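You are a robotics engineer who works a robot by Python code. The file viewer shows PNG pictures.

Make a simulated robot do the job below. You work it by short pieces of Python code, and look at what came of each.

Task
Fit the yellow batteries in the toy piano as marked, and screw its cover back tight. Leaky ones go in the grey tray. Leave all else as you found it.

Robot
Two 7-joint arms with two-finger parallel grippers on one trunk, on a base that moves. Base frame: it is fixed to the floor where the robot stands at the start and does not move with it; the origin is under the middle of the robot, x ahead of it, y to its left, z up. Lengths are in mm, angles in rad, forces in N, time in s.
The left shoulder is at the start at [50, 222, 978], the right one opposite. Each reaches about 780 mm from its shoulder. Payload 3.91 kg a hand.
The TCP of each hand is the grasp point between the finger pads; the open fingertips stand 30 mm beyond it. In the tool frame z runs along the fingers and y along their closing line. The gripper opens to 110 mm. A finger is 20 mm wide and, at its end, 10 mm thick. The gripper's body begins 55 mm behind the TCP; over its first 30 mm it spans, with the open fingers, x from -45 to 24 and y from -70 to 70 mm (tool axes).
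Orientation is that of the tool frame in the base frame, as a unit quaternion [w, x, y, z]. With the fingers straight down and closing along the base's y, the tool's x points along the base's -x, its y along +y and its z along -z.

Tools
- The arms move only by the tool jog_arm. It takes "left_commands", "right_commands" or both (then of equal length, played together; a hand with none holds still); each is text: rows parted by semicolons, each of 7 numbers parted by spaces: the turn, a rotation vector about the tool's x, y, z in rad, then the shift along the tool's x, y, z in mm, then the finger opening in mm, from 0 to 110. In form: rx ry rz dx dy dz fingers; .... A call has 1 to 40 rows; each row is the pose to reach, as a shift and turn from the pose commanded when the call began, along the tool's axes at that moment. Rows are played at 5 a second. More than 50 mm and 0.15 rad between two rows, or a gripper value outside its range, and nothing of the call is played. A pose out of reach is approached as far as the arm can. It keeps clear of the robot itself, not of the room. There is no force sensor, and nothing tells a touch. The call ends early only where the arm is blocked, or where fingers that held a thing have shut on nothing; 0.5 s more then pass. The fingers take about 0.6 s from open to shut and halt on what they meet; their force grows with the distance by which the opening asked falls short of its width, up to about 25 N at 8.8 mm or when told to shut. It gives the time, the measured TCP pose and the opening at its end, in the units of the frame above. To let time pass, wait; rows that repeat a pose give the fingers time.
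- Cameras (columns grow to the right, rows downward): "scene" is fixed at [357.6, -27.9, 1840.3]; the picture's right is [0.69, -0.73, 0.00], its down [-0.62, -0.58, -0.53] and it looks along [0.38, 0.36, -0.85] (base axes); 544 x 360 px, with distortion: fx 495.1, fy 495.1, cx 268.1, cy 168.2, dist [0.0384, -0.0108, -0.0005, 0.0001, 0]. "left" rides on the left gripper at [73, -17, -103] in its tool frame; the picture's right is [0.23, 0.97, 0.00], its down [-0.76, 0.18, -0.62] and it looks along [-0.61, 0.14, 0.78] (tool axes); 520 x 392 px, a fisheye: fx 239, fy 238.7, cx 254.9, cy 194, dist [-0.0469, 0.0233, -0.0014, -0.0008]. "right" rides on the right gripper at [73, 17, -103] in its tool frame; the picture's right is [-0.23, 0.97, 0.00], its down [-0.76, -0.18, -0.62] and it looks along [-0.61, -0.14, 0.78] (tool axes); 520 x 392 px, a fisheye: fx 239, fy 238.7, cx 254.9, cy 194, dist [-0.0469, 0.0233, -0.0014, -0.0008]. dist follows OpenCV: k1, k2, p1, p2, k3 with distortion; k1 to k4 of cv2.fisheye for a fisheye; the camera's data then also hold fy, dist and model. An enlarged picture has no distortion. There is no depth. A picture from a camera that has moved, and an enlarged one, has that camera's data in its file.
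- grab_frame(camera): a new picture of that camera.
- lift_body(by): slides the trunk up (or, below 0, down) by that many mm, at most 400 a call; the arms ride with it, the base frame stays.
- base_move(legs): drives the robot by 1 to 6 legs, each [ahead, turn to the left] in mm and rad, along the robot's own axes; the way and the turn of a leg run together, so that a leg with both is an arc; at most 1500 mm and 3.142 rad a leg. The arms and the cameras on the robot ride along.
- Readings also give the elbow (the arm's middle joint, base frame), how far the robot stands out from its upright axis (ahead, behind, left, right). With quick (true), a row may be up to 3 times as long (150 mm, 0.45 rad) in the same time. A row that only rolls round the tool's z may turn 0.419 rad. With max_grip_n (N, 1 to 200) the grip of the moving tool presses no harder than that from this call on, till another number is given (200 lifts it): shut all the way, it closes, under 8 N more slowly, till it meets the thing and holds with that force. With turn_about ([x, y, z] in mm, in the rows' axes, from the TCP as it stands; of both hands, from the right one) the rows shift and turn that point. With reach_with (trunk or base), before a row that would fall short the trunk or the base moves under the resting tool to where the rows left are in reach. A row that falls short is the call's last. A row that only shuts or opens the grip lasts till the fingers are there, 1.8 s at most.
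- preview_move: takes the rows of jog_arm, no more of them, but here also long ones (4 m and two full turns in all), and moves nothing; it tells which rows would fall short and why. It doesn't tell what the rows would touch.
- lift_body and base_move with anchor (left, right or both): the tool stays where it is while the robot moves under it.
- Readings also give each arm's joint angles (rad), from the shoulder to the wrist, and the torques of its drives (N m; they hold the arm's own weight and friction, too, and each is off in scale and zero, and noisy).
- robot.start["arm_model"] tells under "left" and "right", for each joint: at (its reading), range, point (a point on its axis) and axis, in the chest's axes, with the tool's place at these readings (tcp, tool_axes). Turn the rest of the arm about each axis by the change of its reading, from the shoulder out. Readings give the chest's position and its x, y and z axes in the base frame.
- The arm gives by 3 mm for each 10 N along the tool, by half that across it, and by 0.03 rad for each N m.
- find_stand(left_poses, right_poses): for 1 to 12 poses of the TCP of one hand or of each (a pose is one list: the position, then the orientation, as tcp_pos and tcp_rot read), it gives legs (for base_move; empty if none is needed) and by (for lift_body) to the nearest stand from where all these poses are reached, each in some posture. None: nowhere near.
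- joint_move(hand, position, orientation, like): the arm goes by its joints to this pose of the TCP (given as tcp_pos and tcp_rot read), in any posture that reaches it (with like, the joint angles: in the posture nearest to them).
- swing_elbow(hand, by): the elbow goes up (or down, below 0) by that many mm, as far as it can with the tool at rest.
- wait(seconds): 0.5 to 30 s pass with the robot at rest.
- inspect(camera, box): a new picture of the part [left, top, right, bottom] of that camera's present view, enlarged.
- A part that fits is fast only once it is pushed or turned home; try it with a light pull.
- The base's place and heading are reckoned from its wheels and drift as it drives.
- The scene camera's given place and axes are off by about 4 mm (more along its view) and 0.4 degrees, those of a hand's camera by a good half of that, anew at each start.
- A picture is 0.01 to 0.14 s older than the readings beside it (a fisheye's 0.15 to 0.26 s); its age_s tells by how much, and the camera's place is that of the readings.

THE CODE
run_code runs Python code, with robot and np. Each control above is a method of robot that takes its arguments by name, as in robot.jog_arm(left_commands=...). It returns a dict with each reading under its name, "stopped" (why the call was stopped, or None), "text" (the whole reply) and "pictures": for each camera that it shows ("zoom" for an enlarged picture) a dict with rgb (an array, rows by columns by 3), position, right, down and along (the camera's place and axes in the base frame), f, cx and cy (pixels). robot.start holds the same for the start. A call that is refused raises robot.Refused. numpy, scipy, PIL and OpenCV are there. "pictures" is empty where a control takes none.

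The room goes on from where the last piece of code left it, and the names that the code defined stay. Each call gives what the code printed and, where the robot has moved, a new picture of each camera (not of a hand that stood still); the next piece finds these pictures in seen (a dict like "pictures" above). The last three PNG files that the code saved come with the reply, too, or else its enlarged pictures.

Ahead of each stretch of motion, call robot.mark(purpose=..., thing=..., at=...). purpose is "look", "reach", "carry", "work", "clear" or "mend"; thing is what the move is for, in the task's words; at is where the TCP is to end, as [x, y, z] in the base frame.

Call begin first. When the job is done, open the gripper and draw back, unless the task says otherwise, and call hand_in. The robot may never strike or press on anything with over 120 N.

Request:
begin()

```text
The code runs in /workdir/runs/start0.
time_s: 0.0
left_tcp_pos: [265.7, 402.7, 1003.5]
left_tcp_rot: [0.0, -0.001, 1.0, 0.0]
left_grip_width: 110.0
left_joint angles: [0.487, 1.955, 0.054, 1.981, 2.14, -1.915, 0.424]
left_joint torques: [3.0, 8.41, 4.44, -2.03, 0.05, -0.01, 0.05]
left_elbow: [14.9, 500.0, 1086.3]
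right_tcp_pos: [337.6, 51.1, 978.9]
right_tcp_rot: [0.0, 0.001, 1.0, 0.0]
right_grip_width: 109.8
right_joint angles: [1.763, 0.014, -1.124, 1.581, 1.787, -2.011, 1.658]
right_joint torques: [10.65, 1.27, 5.02, -0.84, 0.07, 0.02, -0.13]
right_elbow: [341.8, -209.5, 1042.5]
trunk travel left (down, up): [-220.0, 263.0]
robot x, y, heading: [-1.7, 0.9, -0.003]
stands out: [400.0, 293.0, 568.0, 293.0]
chest position: [0.4, -0.7, 977.9]
chest axes: [[1.0, 0.0, 0.0], [0.0, 1.0, 0.0], [0.0, 0.0, 1.0]]
at 0 s; pictures: scene, right, left
```

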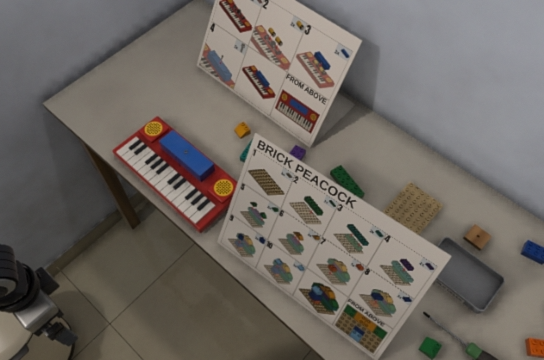

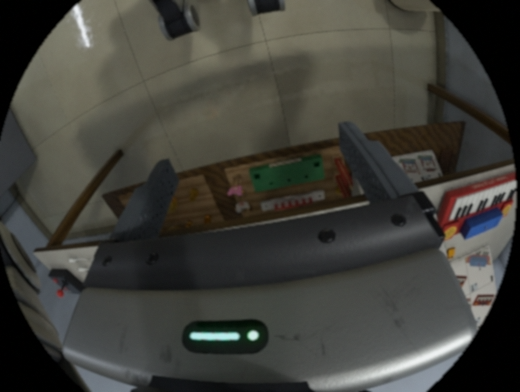

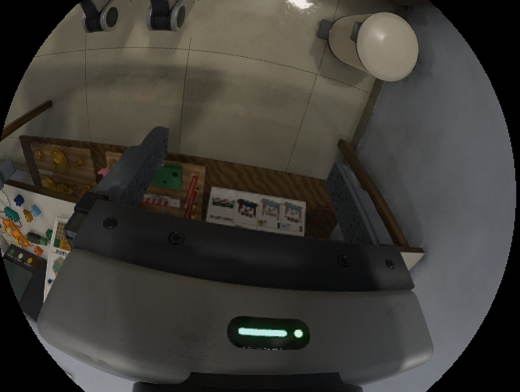

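```python
from PIL import Image
import cv2
print(robot.start.keys())
print(robot.start['text'])
print(robot.start['arm_model'])
for k,v in robot.start['pictures'].items():
    print(k, {a:b for a,b in v.items() if a!='rgb'})
r=robot.inspect(camera="scene", box=[0,0,544,360])
print({a:b for a,b in r['pictures']['zoom'].items() if a!='rgb'}, r['pictures']['zoom']['rgb'].shape)
r=robot.inspect(camera="scene", box=[100,100,260,250])
r=robot.inspect(camera="scene", box=[384,200,544,360])
```

```text
dict_keys(['stopped', 'text', 'time_s', 'left_tcp_pos', 'left_tcp_rot', 'left_grip_width', 'left_joint angles', 'left_joint torques', 'left_elbow', 'right_tcp_pos', 'right_tcp_rot', 'right_grip_width', 'right_joint angles', 'right_joint torques', 'right_elbow', 'trunk travel left (down, up)', 'robot x, y, heading', 'stands out', 'chest position', 'chest axes', 'pictures', 'arm_model'])
time_s: 0.0
left_tcp_pos: [265.7, 402.7, 1003.5]
left_tcp_rot: [0.0, -0.001, 1.0, 0.0]
left_grip_width: 110.0
left_joint angles: [0.487, 1.955, 0.054, 1.981, 2.14, -1.915, 0.424]
left_joint torques: [3.0, 8.41, 4.44, -2.03, 0.05, -0.01, 0.05]
left_elbow: [14.9, 500.0, 1086.3]
right_tcp_pos: [337.6, 51.1, 978.9]
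right_tcp_rot: [0.0, 0.001, 1.0, 0.0]
right_grip_width: 109.8
right_joint angles: [1.763, 0.014, -1.124, 1.581, 1.787, -2.011, 1.658]
right_joint torques: [10.65, 1.27, 5.02, -0.84, 0.07, 0.02, -0.13]
right_elbow: [341.8, -209.5, 1042.5]
trunk travel left (down, up): [-220.0, 263.0]
robot x, y, heading: [-1.7, 0.9, -0.003]
stands out: [400.0, 293.0, 568.0, 293.0]
chest position: [0.4, -0.7, 977.9]
chest axes: [[1.0, 0.0, 0.0], [0.0, 1.0, 0.0], [0.0, 0.0, 1.0]]
{'left': {'at': [0.4866, 1.95425, 0.05341, 1.98025, 2.13977, -1.91375, 0.42481], 'range': [[-1.15192, 2.96706], [-0.40143, 2.56563], [-2.56563, 2.56563], [0.03491, 2.51327], [-2.86234, 2.86234], [-2.00713, 2.00713], [-3.00197, 3.00197]], 'point': [[50.0, 157.8, 0.0], [50.0, 222.2, 0.0], [34.4, 305.0, 29.5], [15.1, 497.8, 108.6], [97.9, 479.0, 149.8], [265.9, 403.1, 215.8], [265.9, 403.1, 160.8]], 'axis': [[0.0, -1.0, 0.0], [0.884, 0.0, 0.4676], [0.1749, -0.9274, -0.3307], [0.4801, 0.3736, -0.7937], [-0.8582, 0.3874, -0.3368], [-0.4117, -0.9113, 0.0008], [-0.0001, 0.001, 1.0]], 'slides': [False, False, False, False, False, False, False], 'tcp': [266.0, 402.9, 25.8], 'tool_axes': [[-1.0, -0.0005, -0.0001], [-0.0005, 1.0, -0.001], [0.0001, -0.001, -1.0]]}, 'right': {'at': [1.76208, 0.01449, -1.12347, 1.58092, 1.78722, -2.0101, 1.65824], 'range': [[-1.15192, 2.96706], [-0.40143, 2.56563], [-2.56563, 2.56563], [0.03491, 2.51327], [-2.86234, 2.86234], [-2.00713, 2.00713], [-3.00197, 3.00197]], 'point': [[50.0, -157.8, 0.0], [50.0, -222.2, 0.0], [137.6, -223.5, 17.0], [340.8, -208.5, 65.1], [353.1, -125.6, 108.2], [337.6, 51.0, 191.5], [337.6, 51.0, 136.5]], 'axis': [[0.0, -1.0, 0.0], [0.1901, 0.0, -0.9818], [0.9817, -0.0146, 0.1901], [-0.1776, -0.4325, 0.884], [-0.0792, 0.9016, 0.4252], [0.9962, 0.0875, 0.0], [0.0, -0.0001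, -1.0]], 'slides': [False, False, False, False, False, False, False], 'tcp': [337.6, 51.0, 1.5], 'tool_axes': [[-1.0, -0.0001, 0.0], [-0.0001, 1.0, -0.0001], [0.0, -0.0001, -1.0]]}}
scene {'position': array([ 357.6,  -27.9, 1840.3]), 'right': array([ 0.6863, -0.7273,  0.    ]), 'down': array([-0.6189, -0.584 , -0.5252]), 'along': array([ 0.382 ,  0.3604, -0.851 ]), 'f': 495.1, 'cx': 268.1, 'cy': 168.2, 'fy': 495.1, 'dist': array([ 0.0384, -0.0108, -0.0005,  0.0001,  0.    ]), 'model': 'radial', 'age_s': 0.037}
right {'position': array([ 264.1,   66.7, 1082.7]), 'right': array([2.271e-01, 9.739e-01, 9.000e-04]), 'down': array([ 0.7617, -0.1783,  0.6229]), 'along': array([ 0.6068, -0.1408, -0.7823]), 'f': 239.0, 'cx': 254.9, 'cy': 194.0, 'fy': 238.7, 'dist': array([-0.0469,  0.0233, -0.0014, -0.0008]), 'model': 'fisheye', 'age_s': 0.184}
left {'position': array([ 191.9,  386.1, 1107.1]), 'right': array([-0.2265,  0.974 , -0.001 ]), 'down': array([0.7615, 0.1777, 0.6232]), 'along': array([ 0.6073,  0.1404, -0.782 ]), 'f': 239.0, 'cx': 254.9, 'cy': 194.0, 'fy': 238.7, 'dist': array([-0.0469,  0.0233, -0.0014, -0.0008]), 'model': 'fisheye', 'age_s': 0.219}
{'position': array([ 357.6,  -27.9, 1840.3]), 'right': array([ 0.6863, -0.7273,  0.    ]), 'down': array([-0.6189, -0.584 , -0.5252]), 'along': array([ 0.382 ,  0.3604, -0.851 ]), 'f': 495.3, 'cx': 268.1, 'cy': 167.3, 'age_s': 0.037} (358, 544, 3)
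at 0 s; pictures: 002_zoom.png, 003_zoom.png, 004_zoom.png
```

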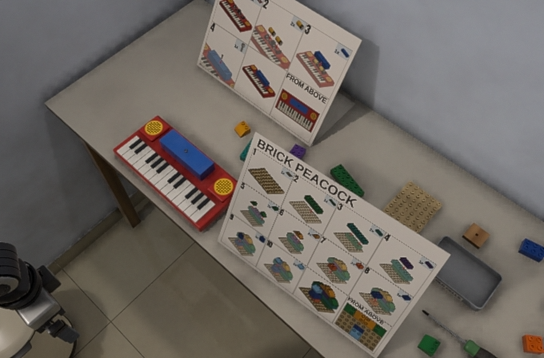

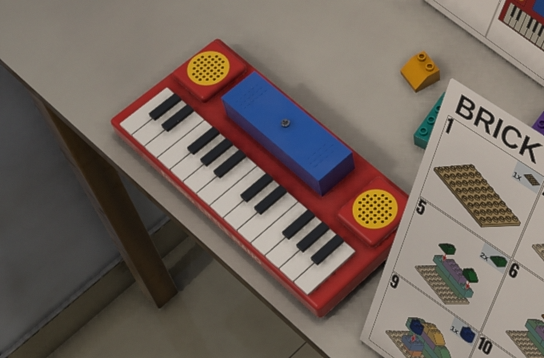

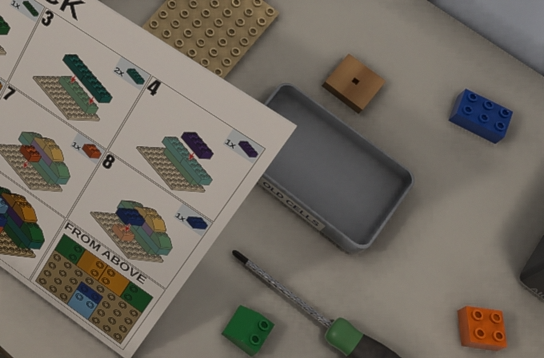

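```python
def zoom(cam, box, name=None, scale=2):
    r=robot.inspect(camera=cam, box=box)
    p=r['pictures']['zoom']
    if name:
        im=Image.fromarray(p['rgb']); im=im.resize((im.width*scale, im.height*scale), Image.LANCZOS); im.save(name)
    return p
z1=zoom("scene",[190,0,370,150],'a.png')
z2=zoom("scene",[190,0,300,75],'b.png')
z3=zoom("scene",[145,120,235,190],'c.png')
```

```text
at 0 s; pictures: a.png, b.png, c.png
```

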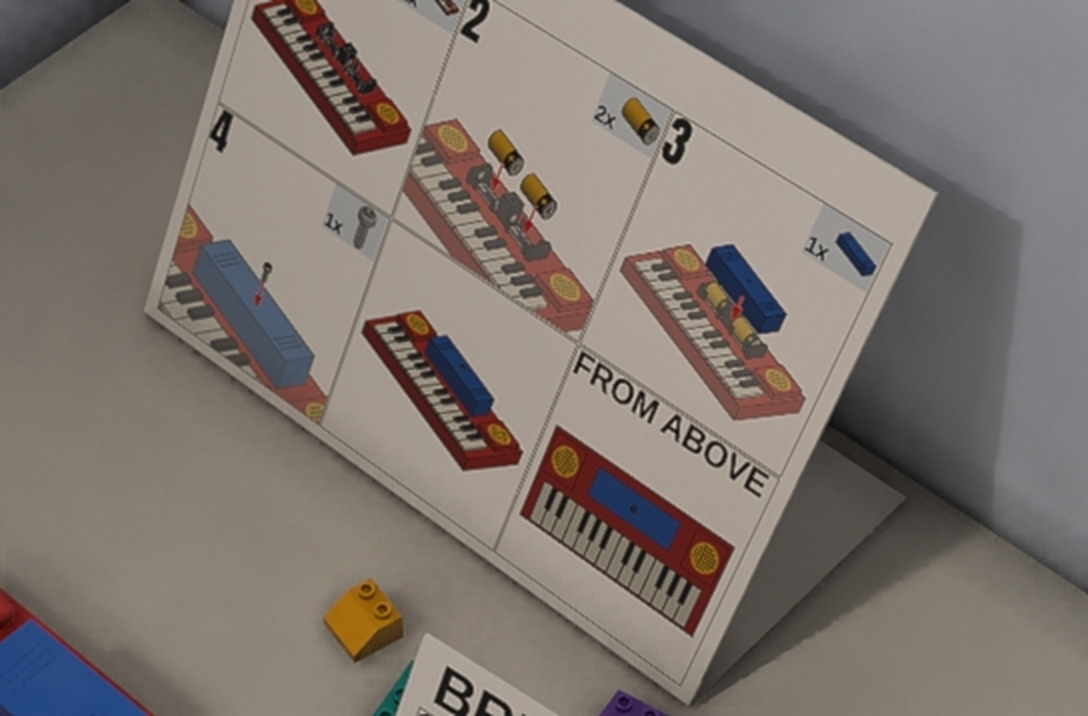

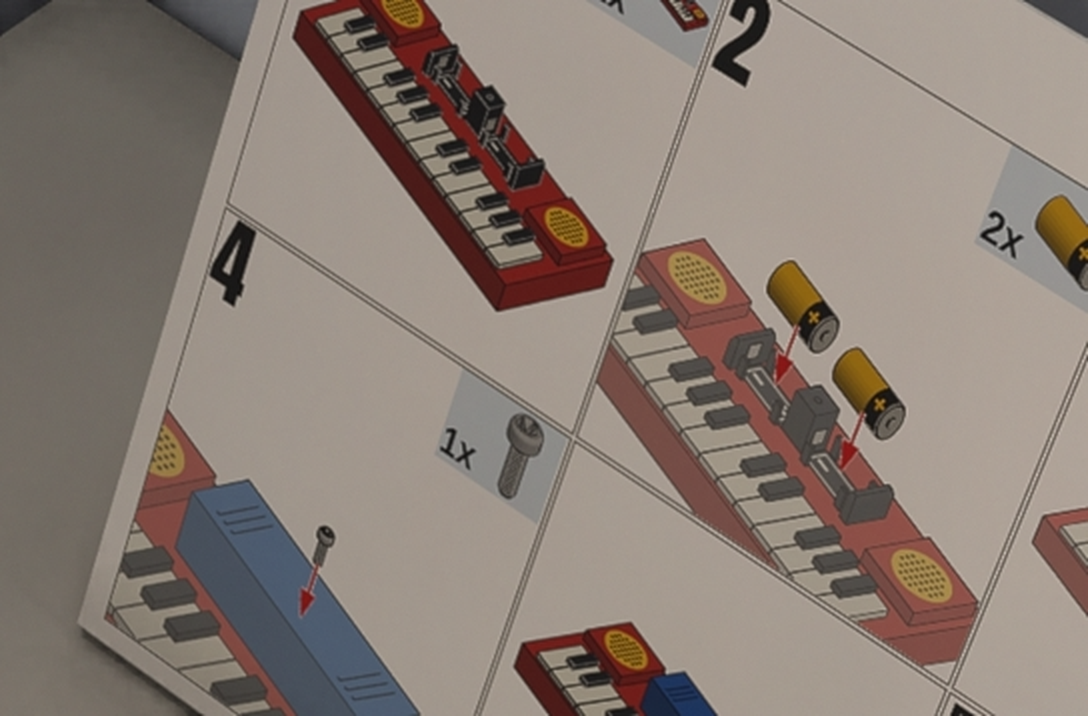

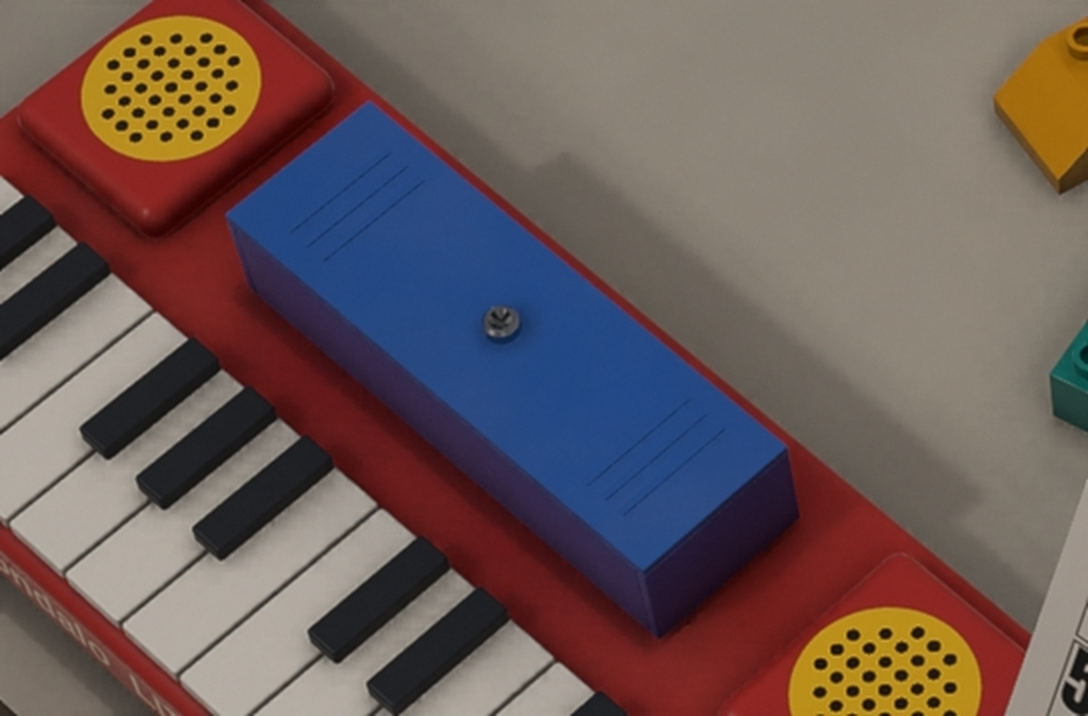

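```python
z1=zoom("left",[0,130,130,330],'a.png')
z2=zoom("left",[80,130,340,260],'b.png')
z3=zoom("right",[380,120,520,330],'c.png')
```

```text
at 0 s; pictures: a.png, b.png, c.png
```

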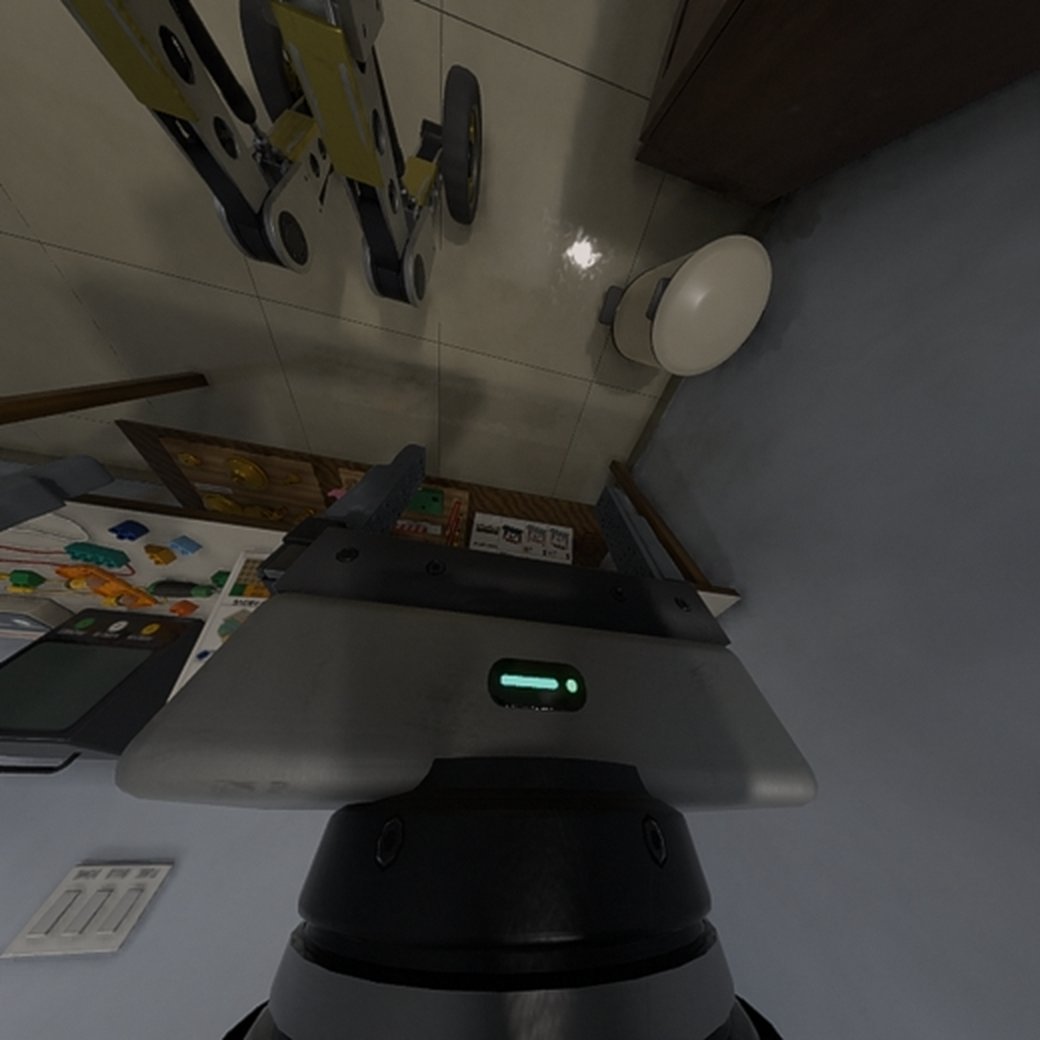

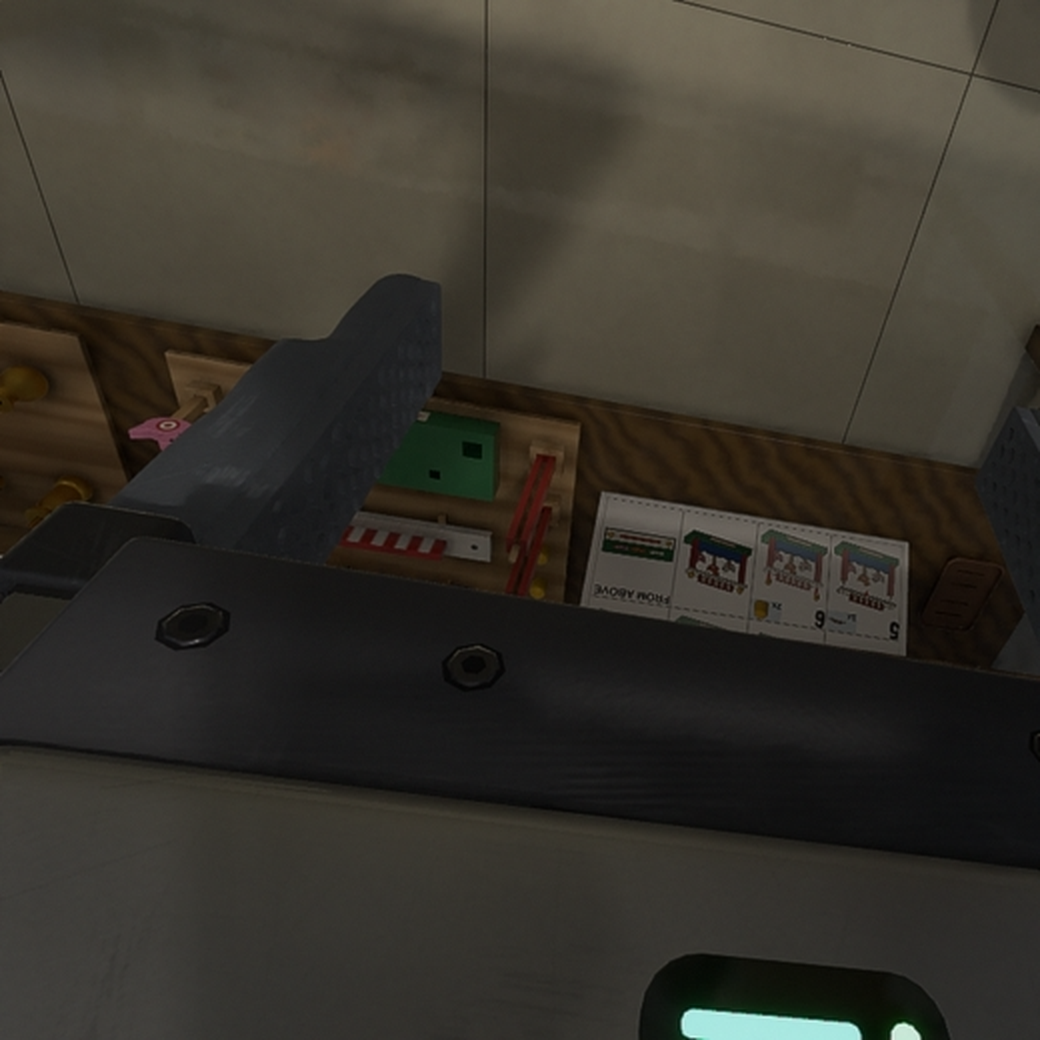

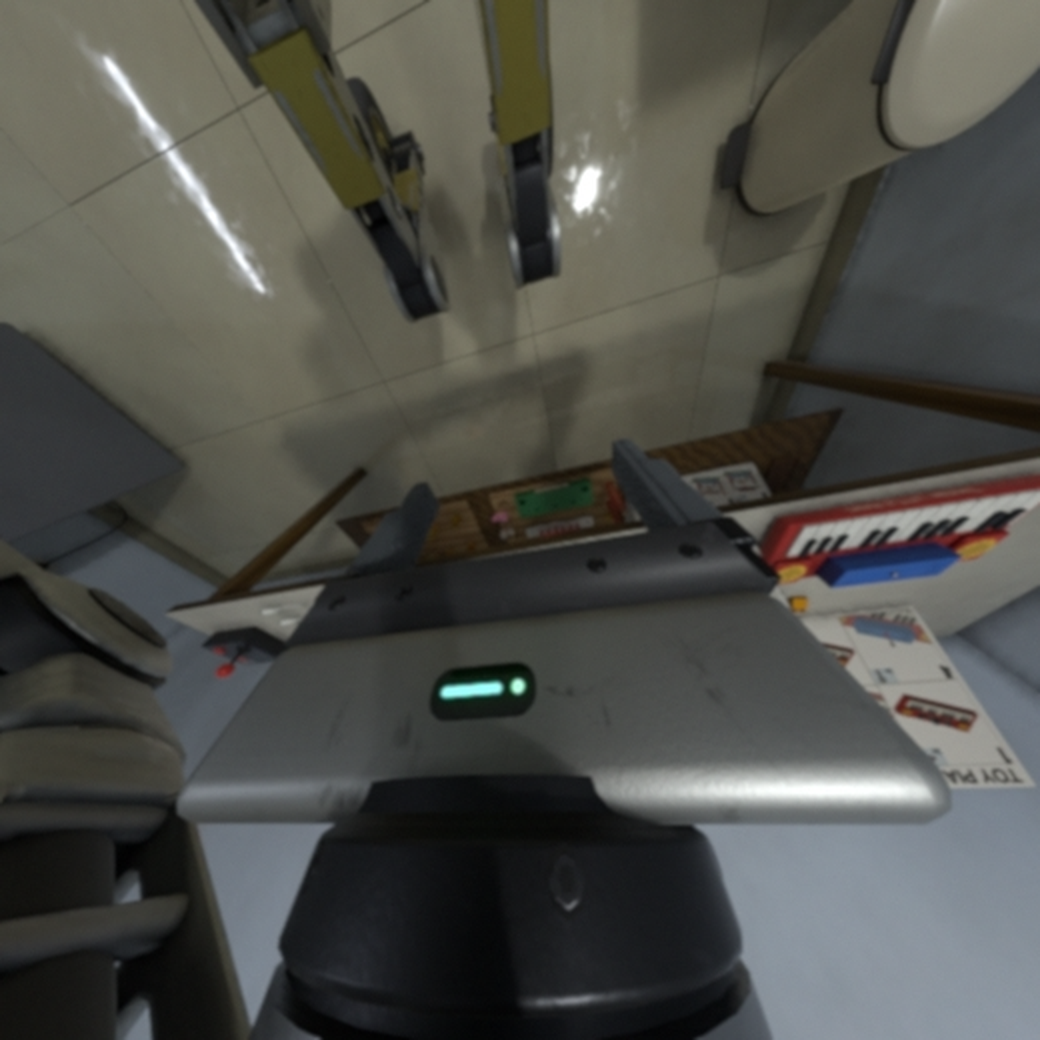

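```python
z1=zoom("right",[20,200,160,330],'a.png')
z2=zoom("scene",[410,280,544,360],'b.png')
z3=zoom("scene",[420,200,544,320],'c.png')
```

```text
at 0 s; pictures: a.png, b.png, c.png
```

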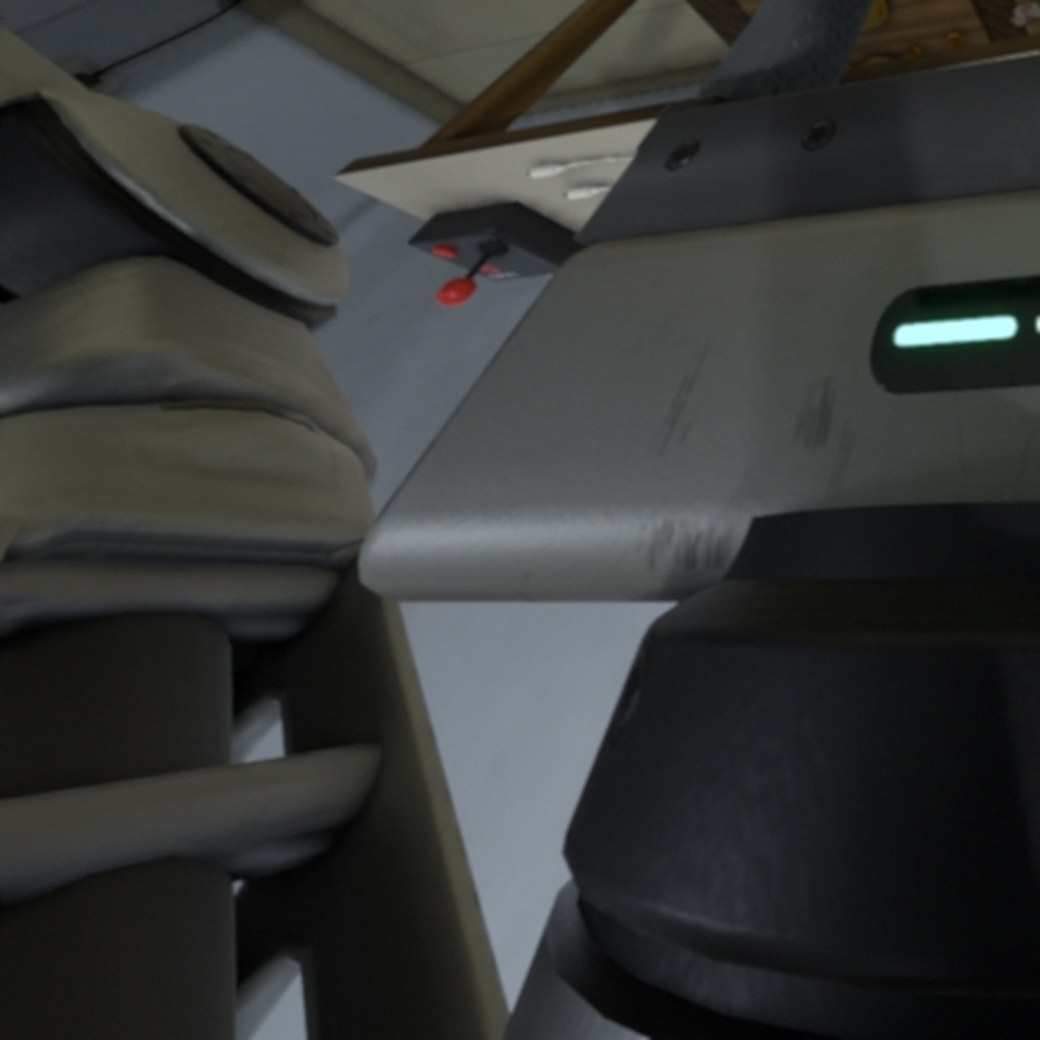

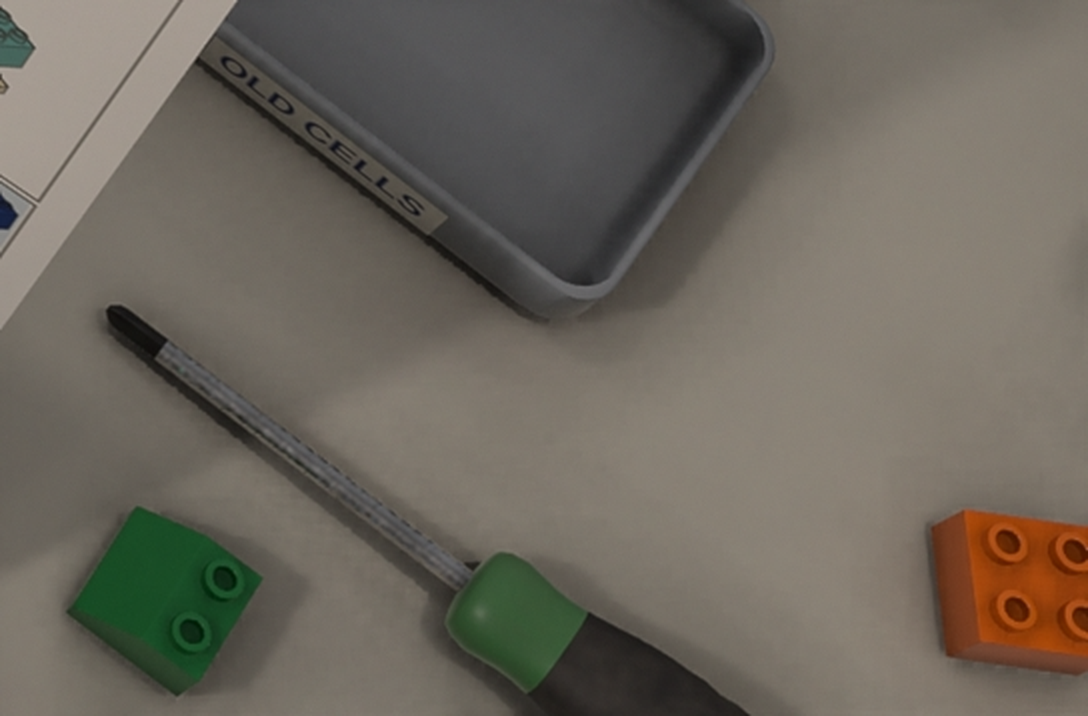

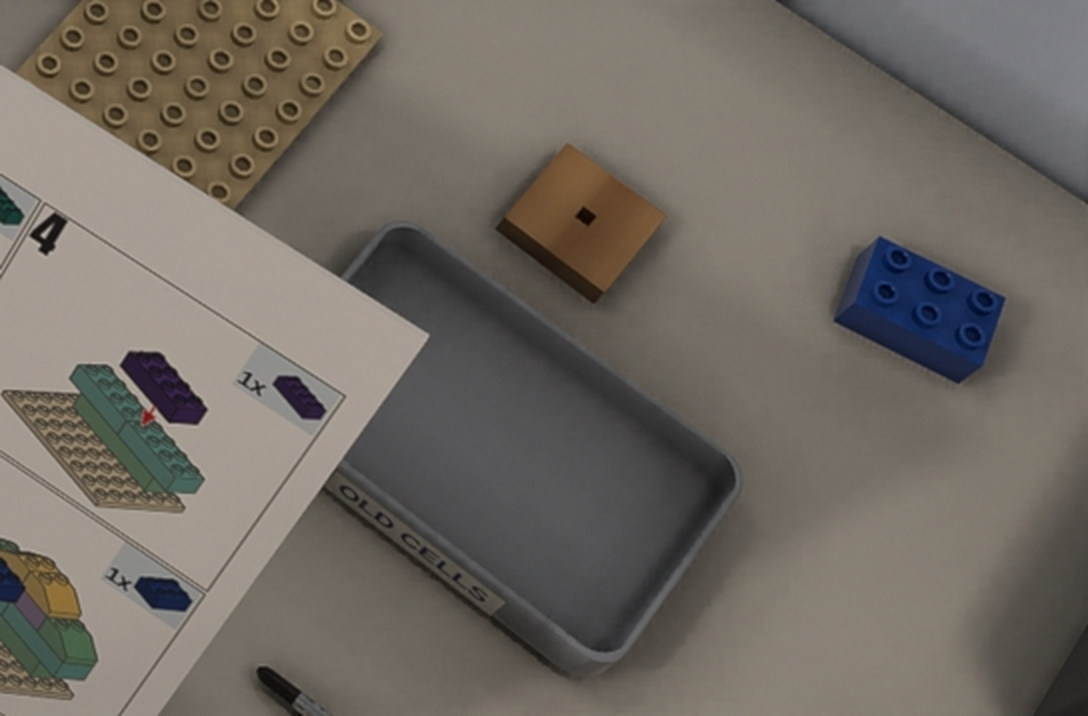

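```python
from scipy.spatial.transform import Rotation as Rot
np.set_printoptions(precision=2, suppress=True)
def camR(p): return np.array([p['right'],p['down'],p['along']],float)
def ray(p,u,v):
    fx=p['f']; fy=p.get('fy',fx)
    K=np.array([[fx,0,p['cx']],[0,fy,p['cy']],[0,0,1.]])
    pt=np.array([[[u,v]]],float)
    if p.get('model')=='fisheye': n=cv2.fisheye.undistortPoints(pt,K,np.array(p['dist'],float))[0,0]
    elif p.get('model')=='radial': n=cv2.undistortPoints(pt,K,np.array(p['dist'],float))[0,0]
    else: n=np.array([(u-p['cx'])/fx,(v-p['cy'])/fy])
    d=camR(p).T@np.array([n[0],n[1],1.]); return np.array(p['position'],float), d/np.linalg.norm(d)
def proj(p,X):
    X=np.atleast_2d(np.array(X,float)); c=(X-np.array(p['position']))@camR(p).T
    fx=p['f']; fy=p.get('fy',fx)
    if p.get('model')=='fisheye':
        r=np.hypot(c[:,0],c[:,1]); th=np.arctan2(r,c[:,2]); k=p['dist']
        td=th*(1+k[0]*th**2+k[1]*th**4+k[2]*th**6+k[3]*th**8); s=td/np.maximum(r,1e-9)
        return np.c_[fx*c[:,0]*s+p['cx'],fy*c[:,1]*s+p['cy']]
    x=c[:,0]/c[:,2]; y=c[:,1]/c[:,2]
    if p.get('model')=='radial':
        k1,k2,p1,p2,k3=p['dist']; r2=x*x+y*y; q=1+k1*r2+k2*r2*r2+k3*r2**3
        x,y=x*q+2*p1*x*y+p2*(r2+2*x*x), y*q+p1*(r2+2*y*y)+2*p2*x*y
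    return np.c_[fx*x+p['cx'],fy*y+p['cy']]
def onz(p,u,v,z):
    o,d=ray(p,u,v); return o+d*(z-o[2])/d[2]
def tri(*obs):
    A=np.zeros((3,3)); b=np.zeros(3); rs=[]
    for p,u,v in obs:
        o,d=ray(p,u,v); M=np.eye(3)-np.outer(d,d); A+=M; b+=M@o; rs.append((o,M))
    X=np.linalg.solve(A,b); return X,[round(float(np.linalg.norm(M@(X-o))),2) for o,M in rs]
def zoom(cam, box, name=None, scale=2):
    r=robot.inspect(camera=cam, box=[int(round(b)) for b in box])
    p=dict(r['pictures']['zoom'])
    im=Image.fromarray(p['rgb']); im=im.resize((im.width*scale, im.height*scale), Image.LANCZOS)
    if name: im.save(name)
    p['rgb']=np.array(im); p['f']*=scale
    if 'fy' in p: p['fy']*=scale
    p['cx']=(p['cx']+.5)*scale-.5; p['cy']=(p['cy']+.5)*scale-.5
    return p
def info(p): print({a:b for a,b in p.items() if a!='rgb'})
zs=zoom("scene",[145,120,235,190],'a.png'); info(zs)
zr=zoom("right",[440,180,510,250],'b.png'); info(zr)
zl=zoom("left",[0,190,70,260],'c.png'); info(zl)
```

```text
{'position': array([ 357.6,  -27.9, 1840.3]), 'right': array([ 0.69, -0.73,  0.  ]), 'down': array([-0.62, -0.58, -0.53]), 'along': array([ 0.38,  0.36, -0.85]), 'f': 5069.4, 'cx': 1342.3, 'cy': 493.7, 'age_s': 0.037}
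{'position': array([ 264.1,   66.7, 1082.7]), 'right': array([0.23, 0.97, 0.  ]), 'down': array([ 0.76, -0.18,  0.62]), 'along': array([ 0.61, -0.14, -0.78]), 'f': 462.0, 'cx': 49.7, 'cy': 49.7, 'age_s': 0.184}
{'position': array([ 191.9,  386.1, 1107.1]), 'right': array([-0.23,  0.97, -0.  ]), 'down': array([0.76, 0.18, 0.62]), 'along': array([ 0.61,  0.14, -0.78]), 'f': 478.2, 'cx': 1025.5, 'cy': 14.9, 'age_s': 0.219}
at 0 s; pictures: a.png, b.png, c.png
```

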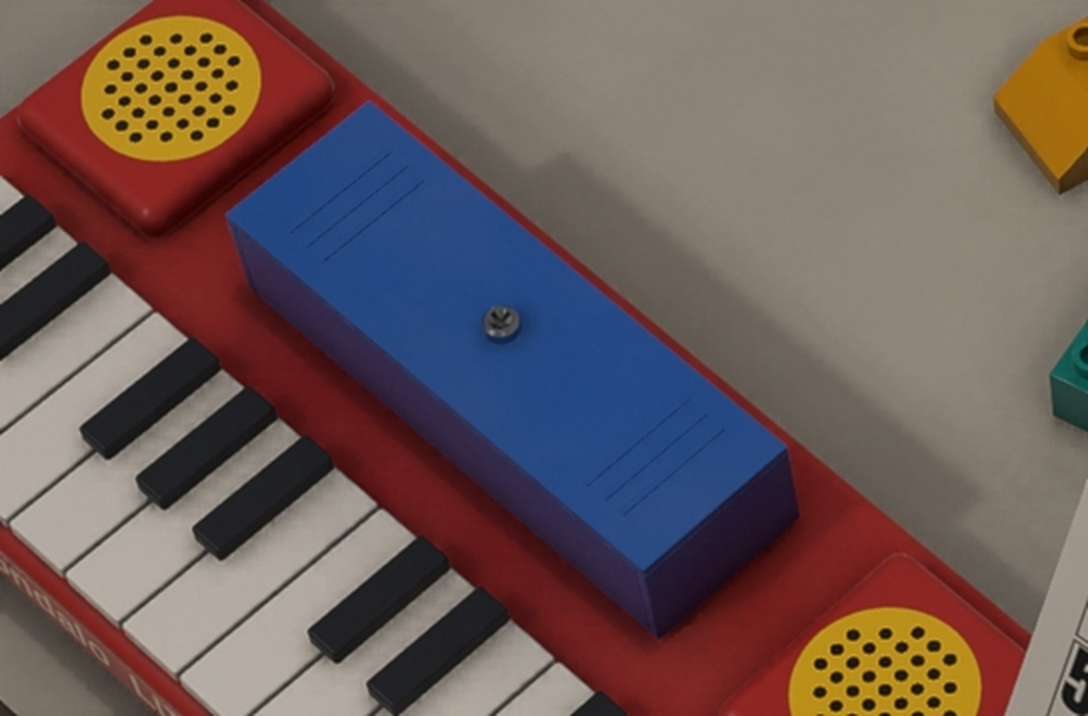

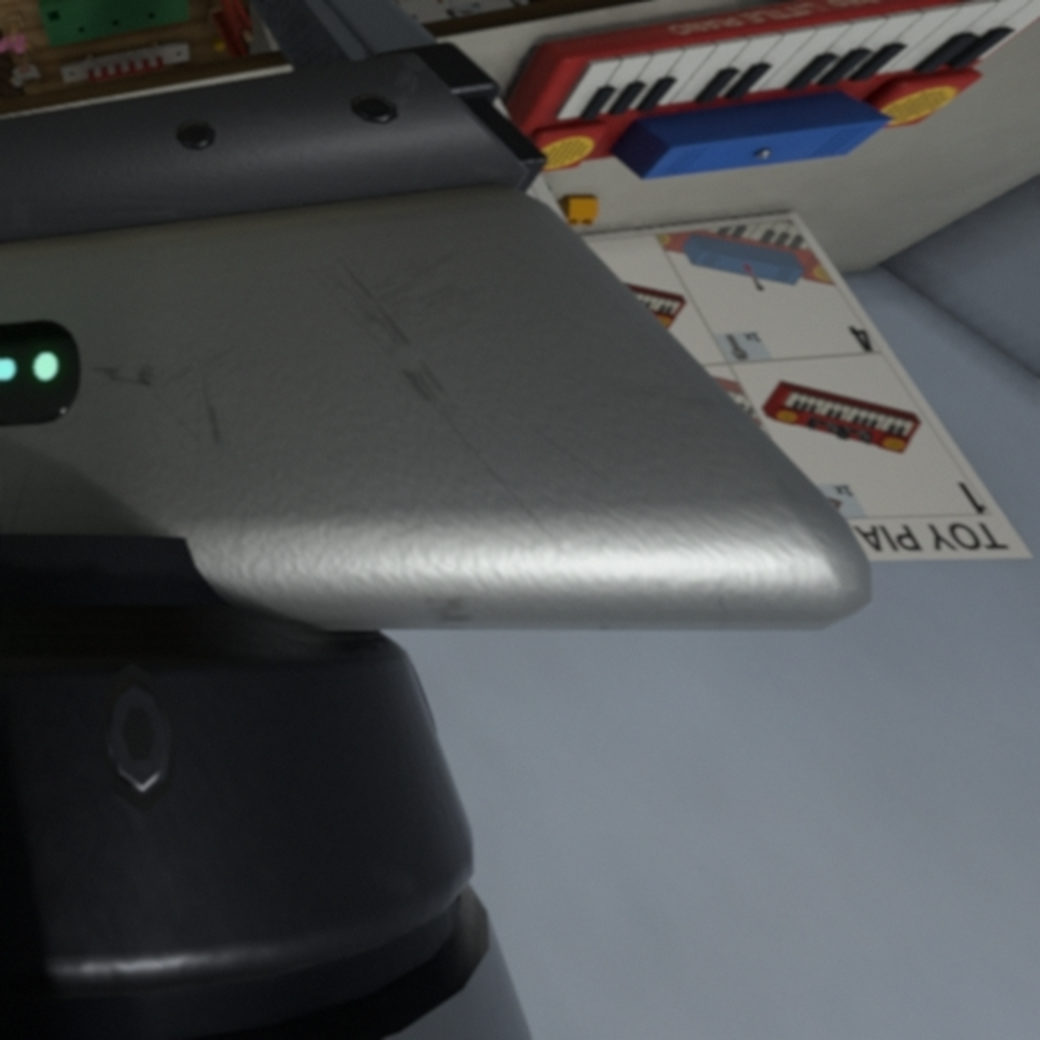

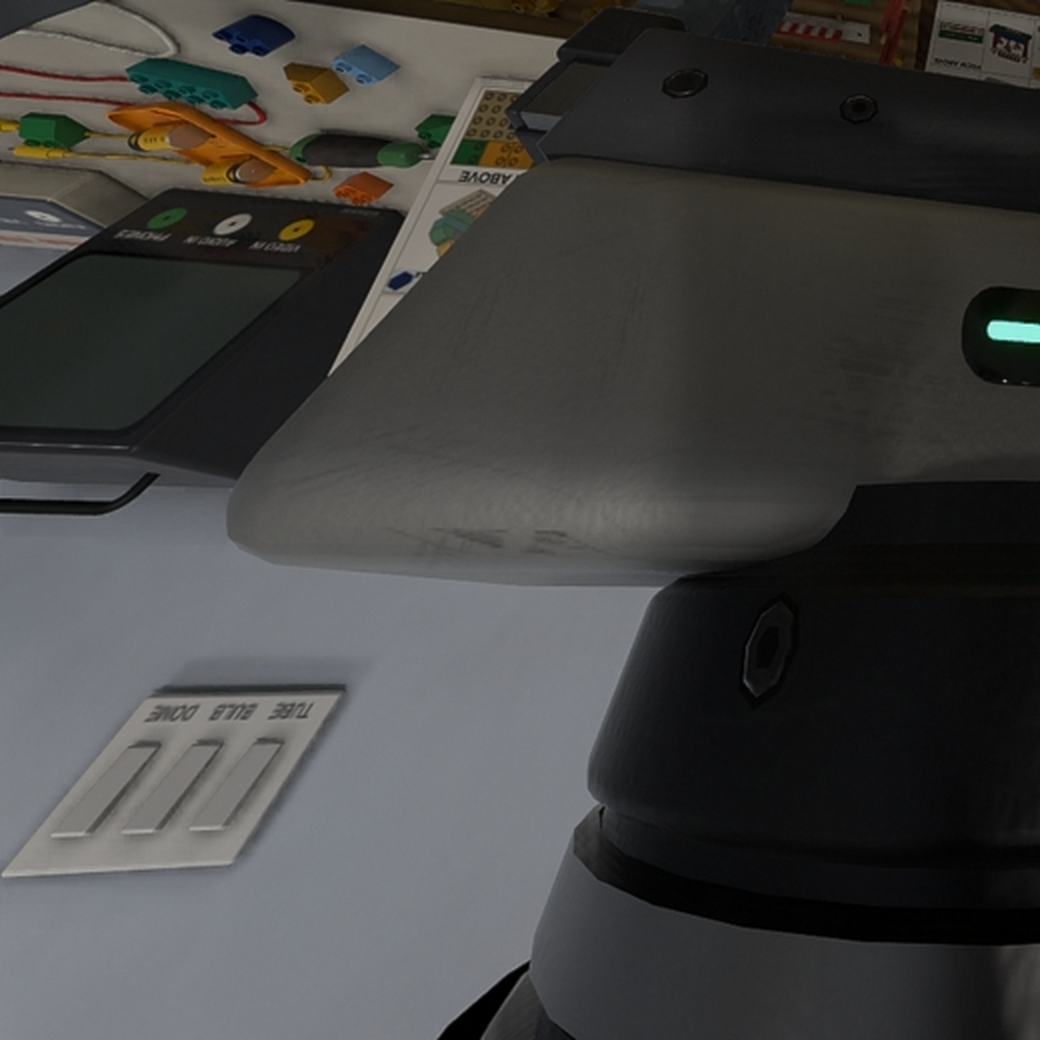

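```python
print('screw',tri((zs,501,318),(zr,764,154)))
print('cover corner',tri((zs,228,216),(zr,837,93)), tri((zs,369,100),(zr,887,122)), tri((zs,786,444),(zr,641,178)))
z2=zoom("scene",[410,280,544,360],'b.png')
zl2=zoom("left",[2,218,32,248],'a.png'); info(zl2)
zl3=zoom("left",[24,222,54,252],'c.png'); info(zl3)
```

```text
screw (array([706.08, 580.72, 832.89]), [2.75, 2.75])
cover corner (array([696.83, 677.8 , 789.06]), [0.51, 0.51]) (array([721.13, 675.56, 814.83]), [19.01, 19.01]) (array([730.94, 508.19, 827.1 ]), [2.28, 2.28])
{'position': array([ 191.9,  386.1, 1107.1]), 'right': array([-0.23,  0.97, -0.  ]), 'down': array([0.76, 0.18, 0.62]), 'along': array([ 0.61,  0.14, -0.78]), 'f': 1883.0, 'cx': 3727.9, 'cy': -23.5, 'age_s': 0.219}
{'position': array([ 191.9,  386.1, 1107.1]), 'right': array([-0.23,  0.97, -0.  ]), 'down': array([0.76, 0.18, 0.62]), 'along': array([ 0.61,  0.14, -0.78]), 'f': 2483.0, 'cx': 3947.9, 'cy': -179.3, 'age_s': 0.219}
at 0 s; pictures: b.png, a.png, c.png
```

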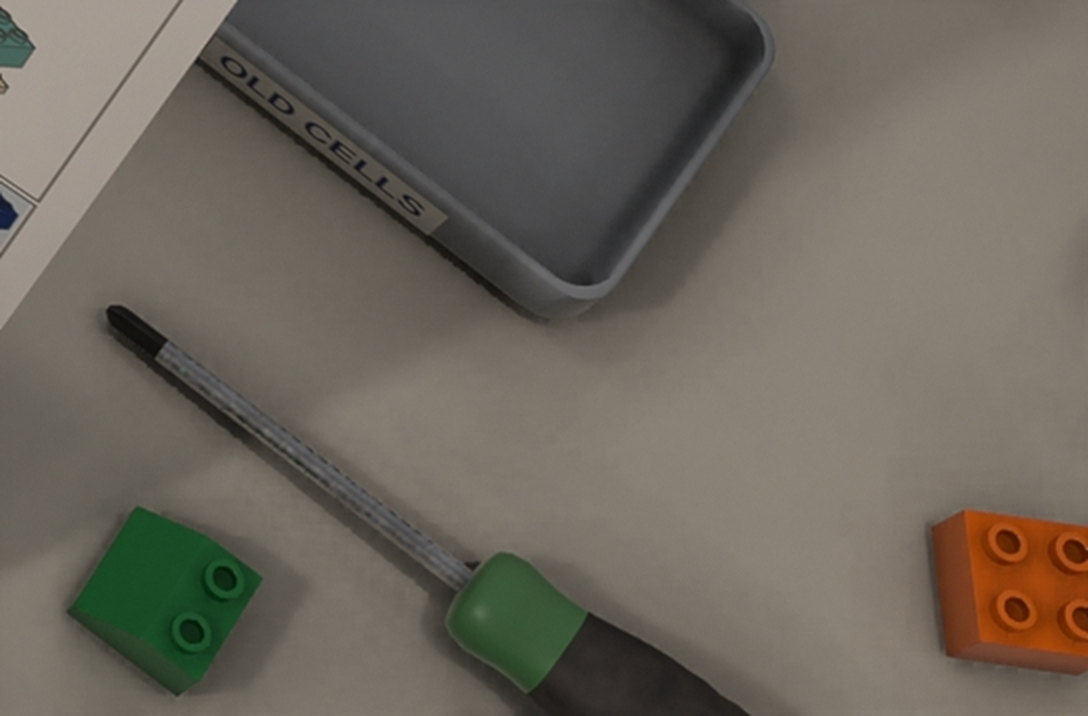

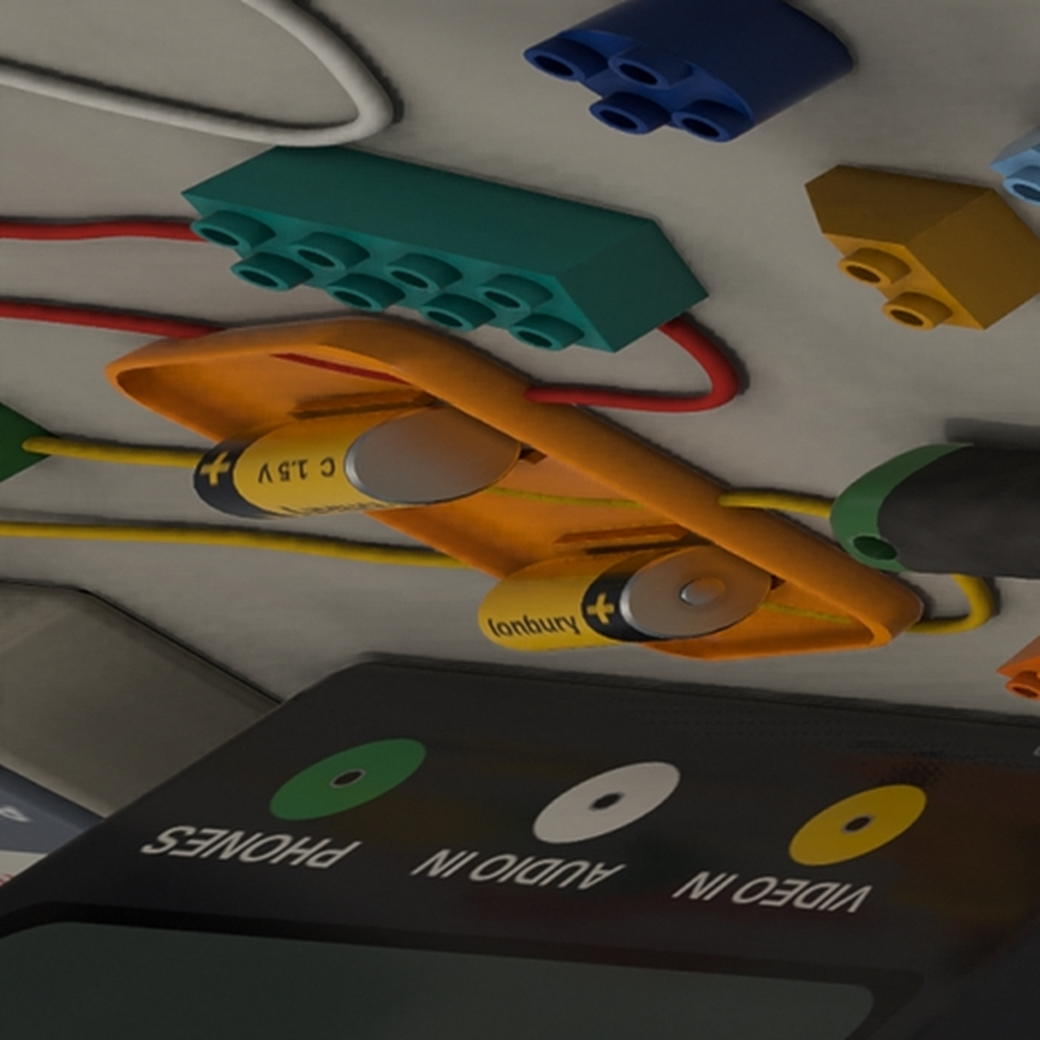

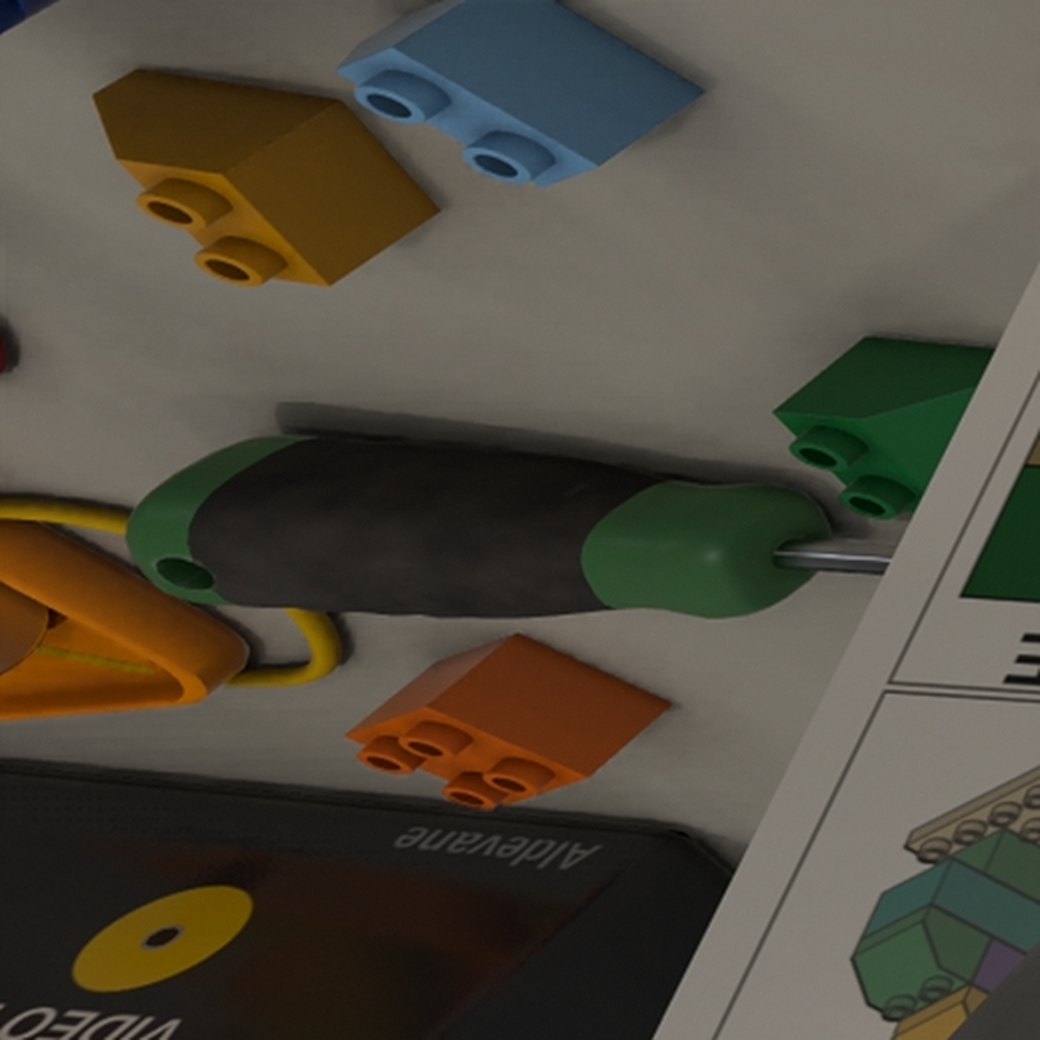

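```python
print('green studs',tri((z2,224,579),(zl3,869,504)), tri((z2,190,631),(zl3,818,452)))
print('green corner',tri((z2,178,695),(zl3,868,337)))
print('shaft/handle',tri((z2,466,583),(zl3,778,555)))
print('orange corner',tri((z2,933,525),(zl3,671,705)),tri((z2,947,656),(zl3,515,634)))
S=robot.start['pictures']['scene']
def ortho(p,z,xr,yr,res=1.0):
    xs=np.arange(xr[1],xr[0],-res); ys=np.arange(yr[1],yr[0],-res)
    X,Y=np.meshgrid(xs,ys,indexing='ij')
    uv=proj(p,np.c_[X.ravel(),Y.ravel(),np.full(X.size,z)]).astype(np.float32)
    im=cv2.remap(p['rgb'],uv[:,0].reshape(X.shape),uv[:,1].reshape(X.shape),cv2.INTER_CUBIC)
    return im
def grid(im,xr,yr,res,step):
    im=im.copy()
    for x in np.arange(np.ceil(xr[0]/step)*step,xr[1]+1e-6,step):
        r=int(round((xr[1]-x)/res)); cv2.line(im,(0,r),(12,r),(0,255,255),1); cv2.putText(im,'%g'%x,(14,r+4),0,0.4,(0,255,255),1)
        for y in np.arange(np.ceil(yr[0]/step)*step,yr[1]+1e-6,step):
            c=int(round((yr[1]-y)/res)); cv2.drawMarker(im,(c,r),(0,255,255),cv2.MARKER_CROSS,5,1)
    for y in np.arange(np.ceil(yr[0]/step)*step,yr[1]+1e-6,step):
        c=int(round((yr[1]-y)/res)); cv2.line(im,(c,0),(c,12),(0,255,255),1); cv2.putText(im,'%g'%y,(c-12,24),0,0.4,(0,255,255),1)
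    return im
def omap(p,z,xr,yr,res,step,name): Image.fromarray(grid(ortho(p,z,xr,yr,res),xr,yr,res,step)).save(name)
```

```text
green studs (array([ 749.51, -124.66,  800.69]), [4.96, 4.96]) (array([ 733.09, -125.7 ,  800.56]), [5.44, 5.44])
green corner (array([ 726.87, -133.83,  777.64]), [5.09, 5.09])
shaft/handle (array([ 793.21, -169.87,  790.63]), [5.4, 5.4])
orange corner (array([ 891.49, -249.56,  778.15]), [5.37, 5.37]) (array([ 865.07, -267.33,  778.38]), [5.24, 5.24])
at 0 s; pictures: none, as the robot has not moved
```

```python
ZT=775
zz=zoom("scene",[0,0,544,360])
omap(zz,ZT,(450,1250),(-400,1000),1.25,100,'a.png')
zl4=zoom("left",[0,190,70,260])
omap(zl4,ZT+10,(550,1050),(-700,0),0.7,50,'b.png')
def P(u,v,z,p=S): return onz(p,u,v,z)
print('peacock bottom',P(218,240,ZT),P(376,358,ZT))
for z in (950,1000,1030): print(z,'top',P(256,133,z),P(450,255,z))
print('piano card bottom',P(196,66,ZT),P(310,147,ZT))
print('table',P(45,103,ZT),P(196,0,ZT),P(544,222,ZT))
```

```text
peacock bottom [613.79 373.48 775.  ] [656.41 -47.67 775.  ]
950 top [805.36 431.3  950.  ] [853.23 -34.57 950.  ]
1000 top [ 780.21  405.51 1000.  ] [ 825.4  -34.2 1000. ]
1030 top [ 765.12  390.04 1030.  ] [ 808.7   -33.97 1030.  ]
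piano card bottom [945.14 812.82 775.  ] [957.48 388.52 775.  ]
table [ 569.92 1009.36  775.  ] [1135.25 1020.84  775.  ] [1171.82 -149.17  775.  ]
at 0 s; pictures: a.png, b.png
```

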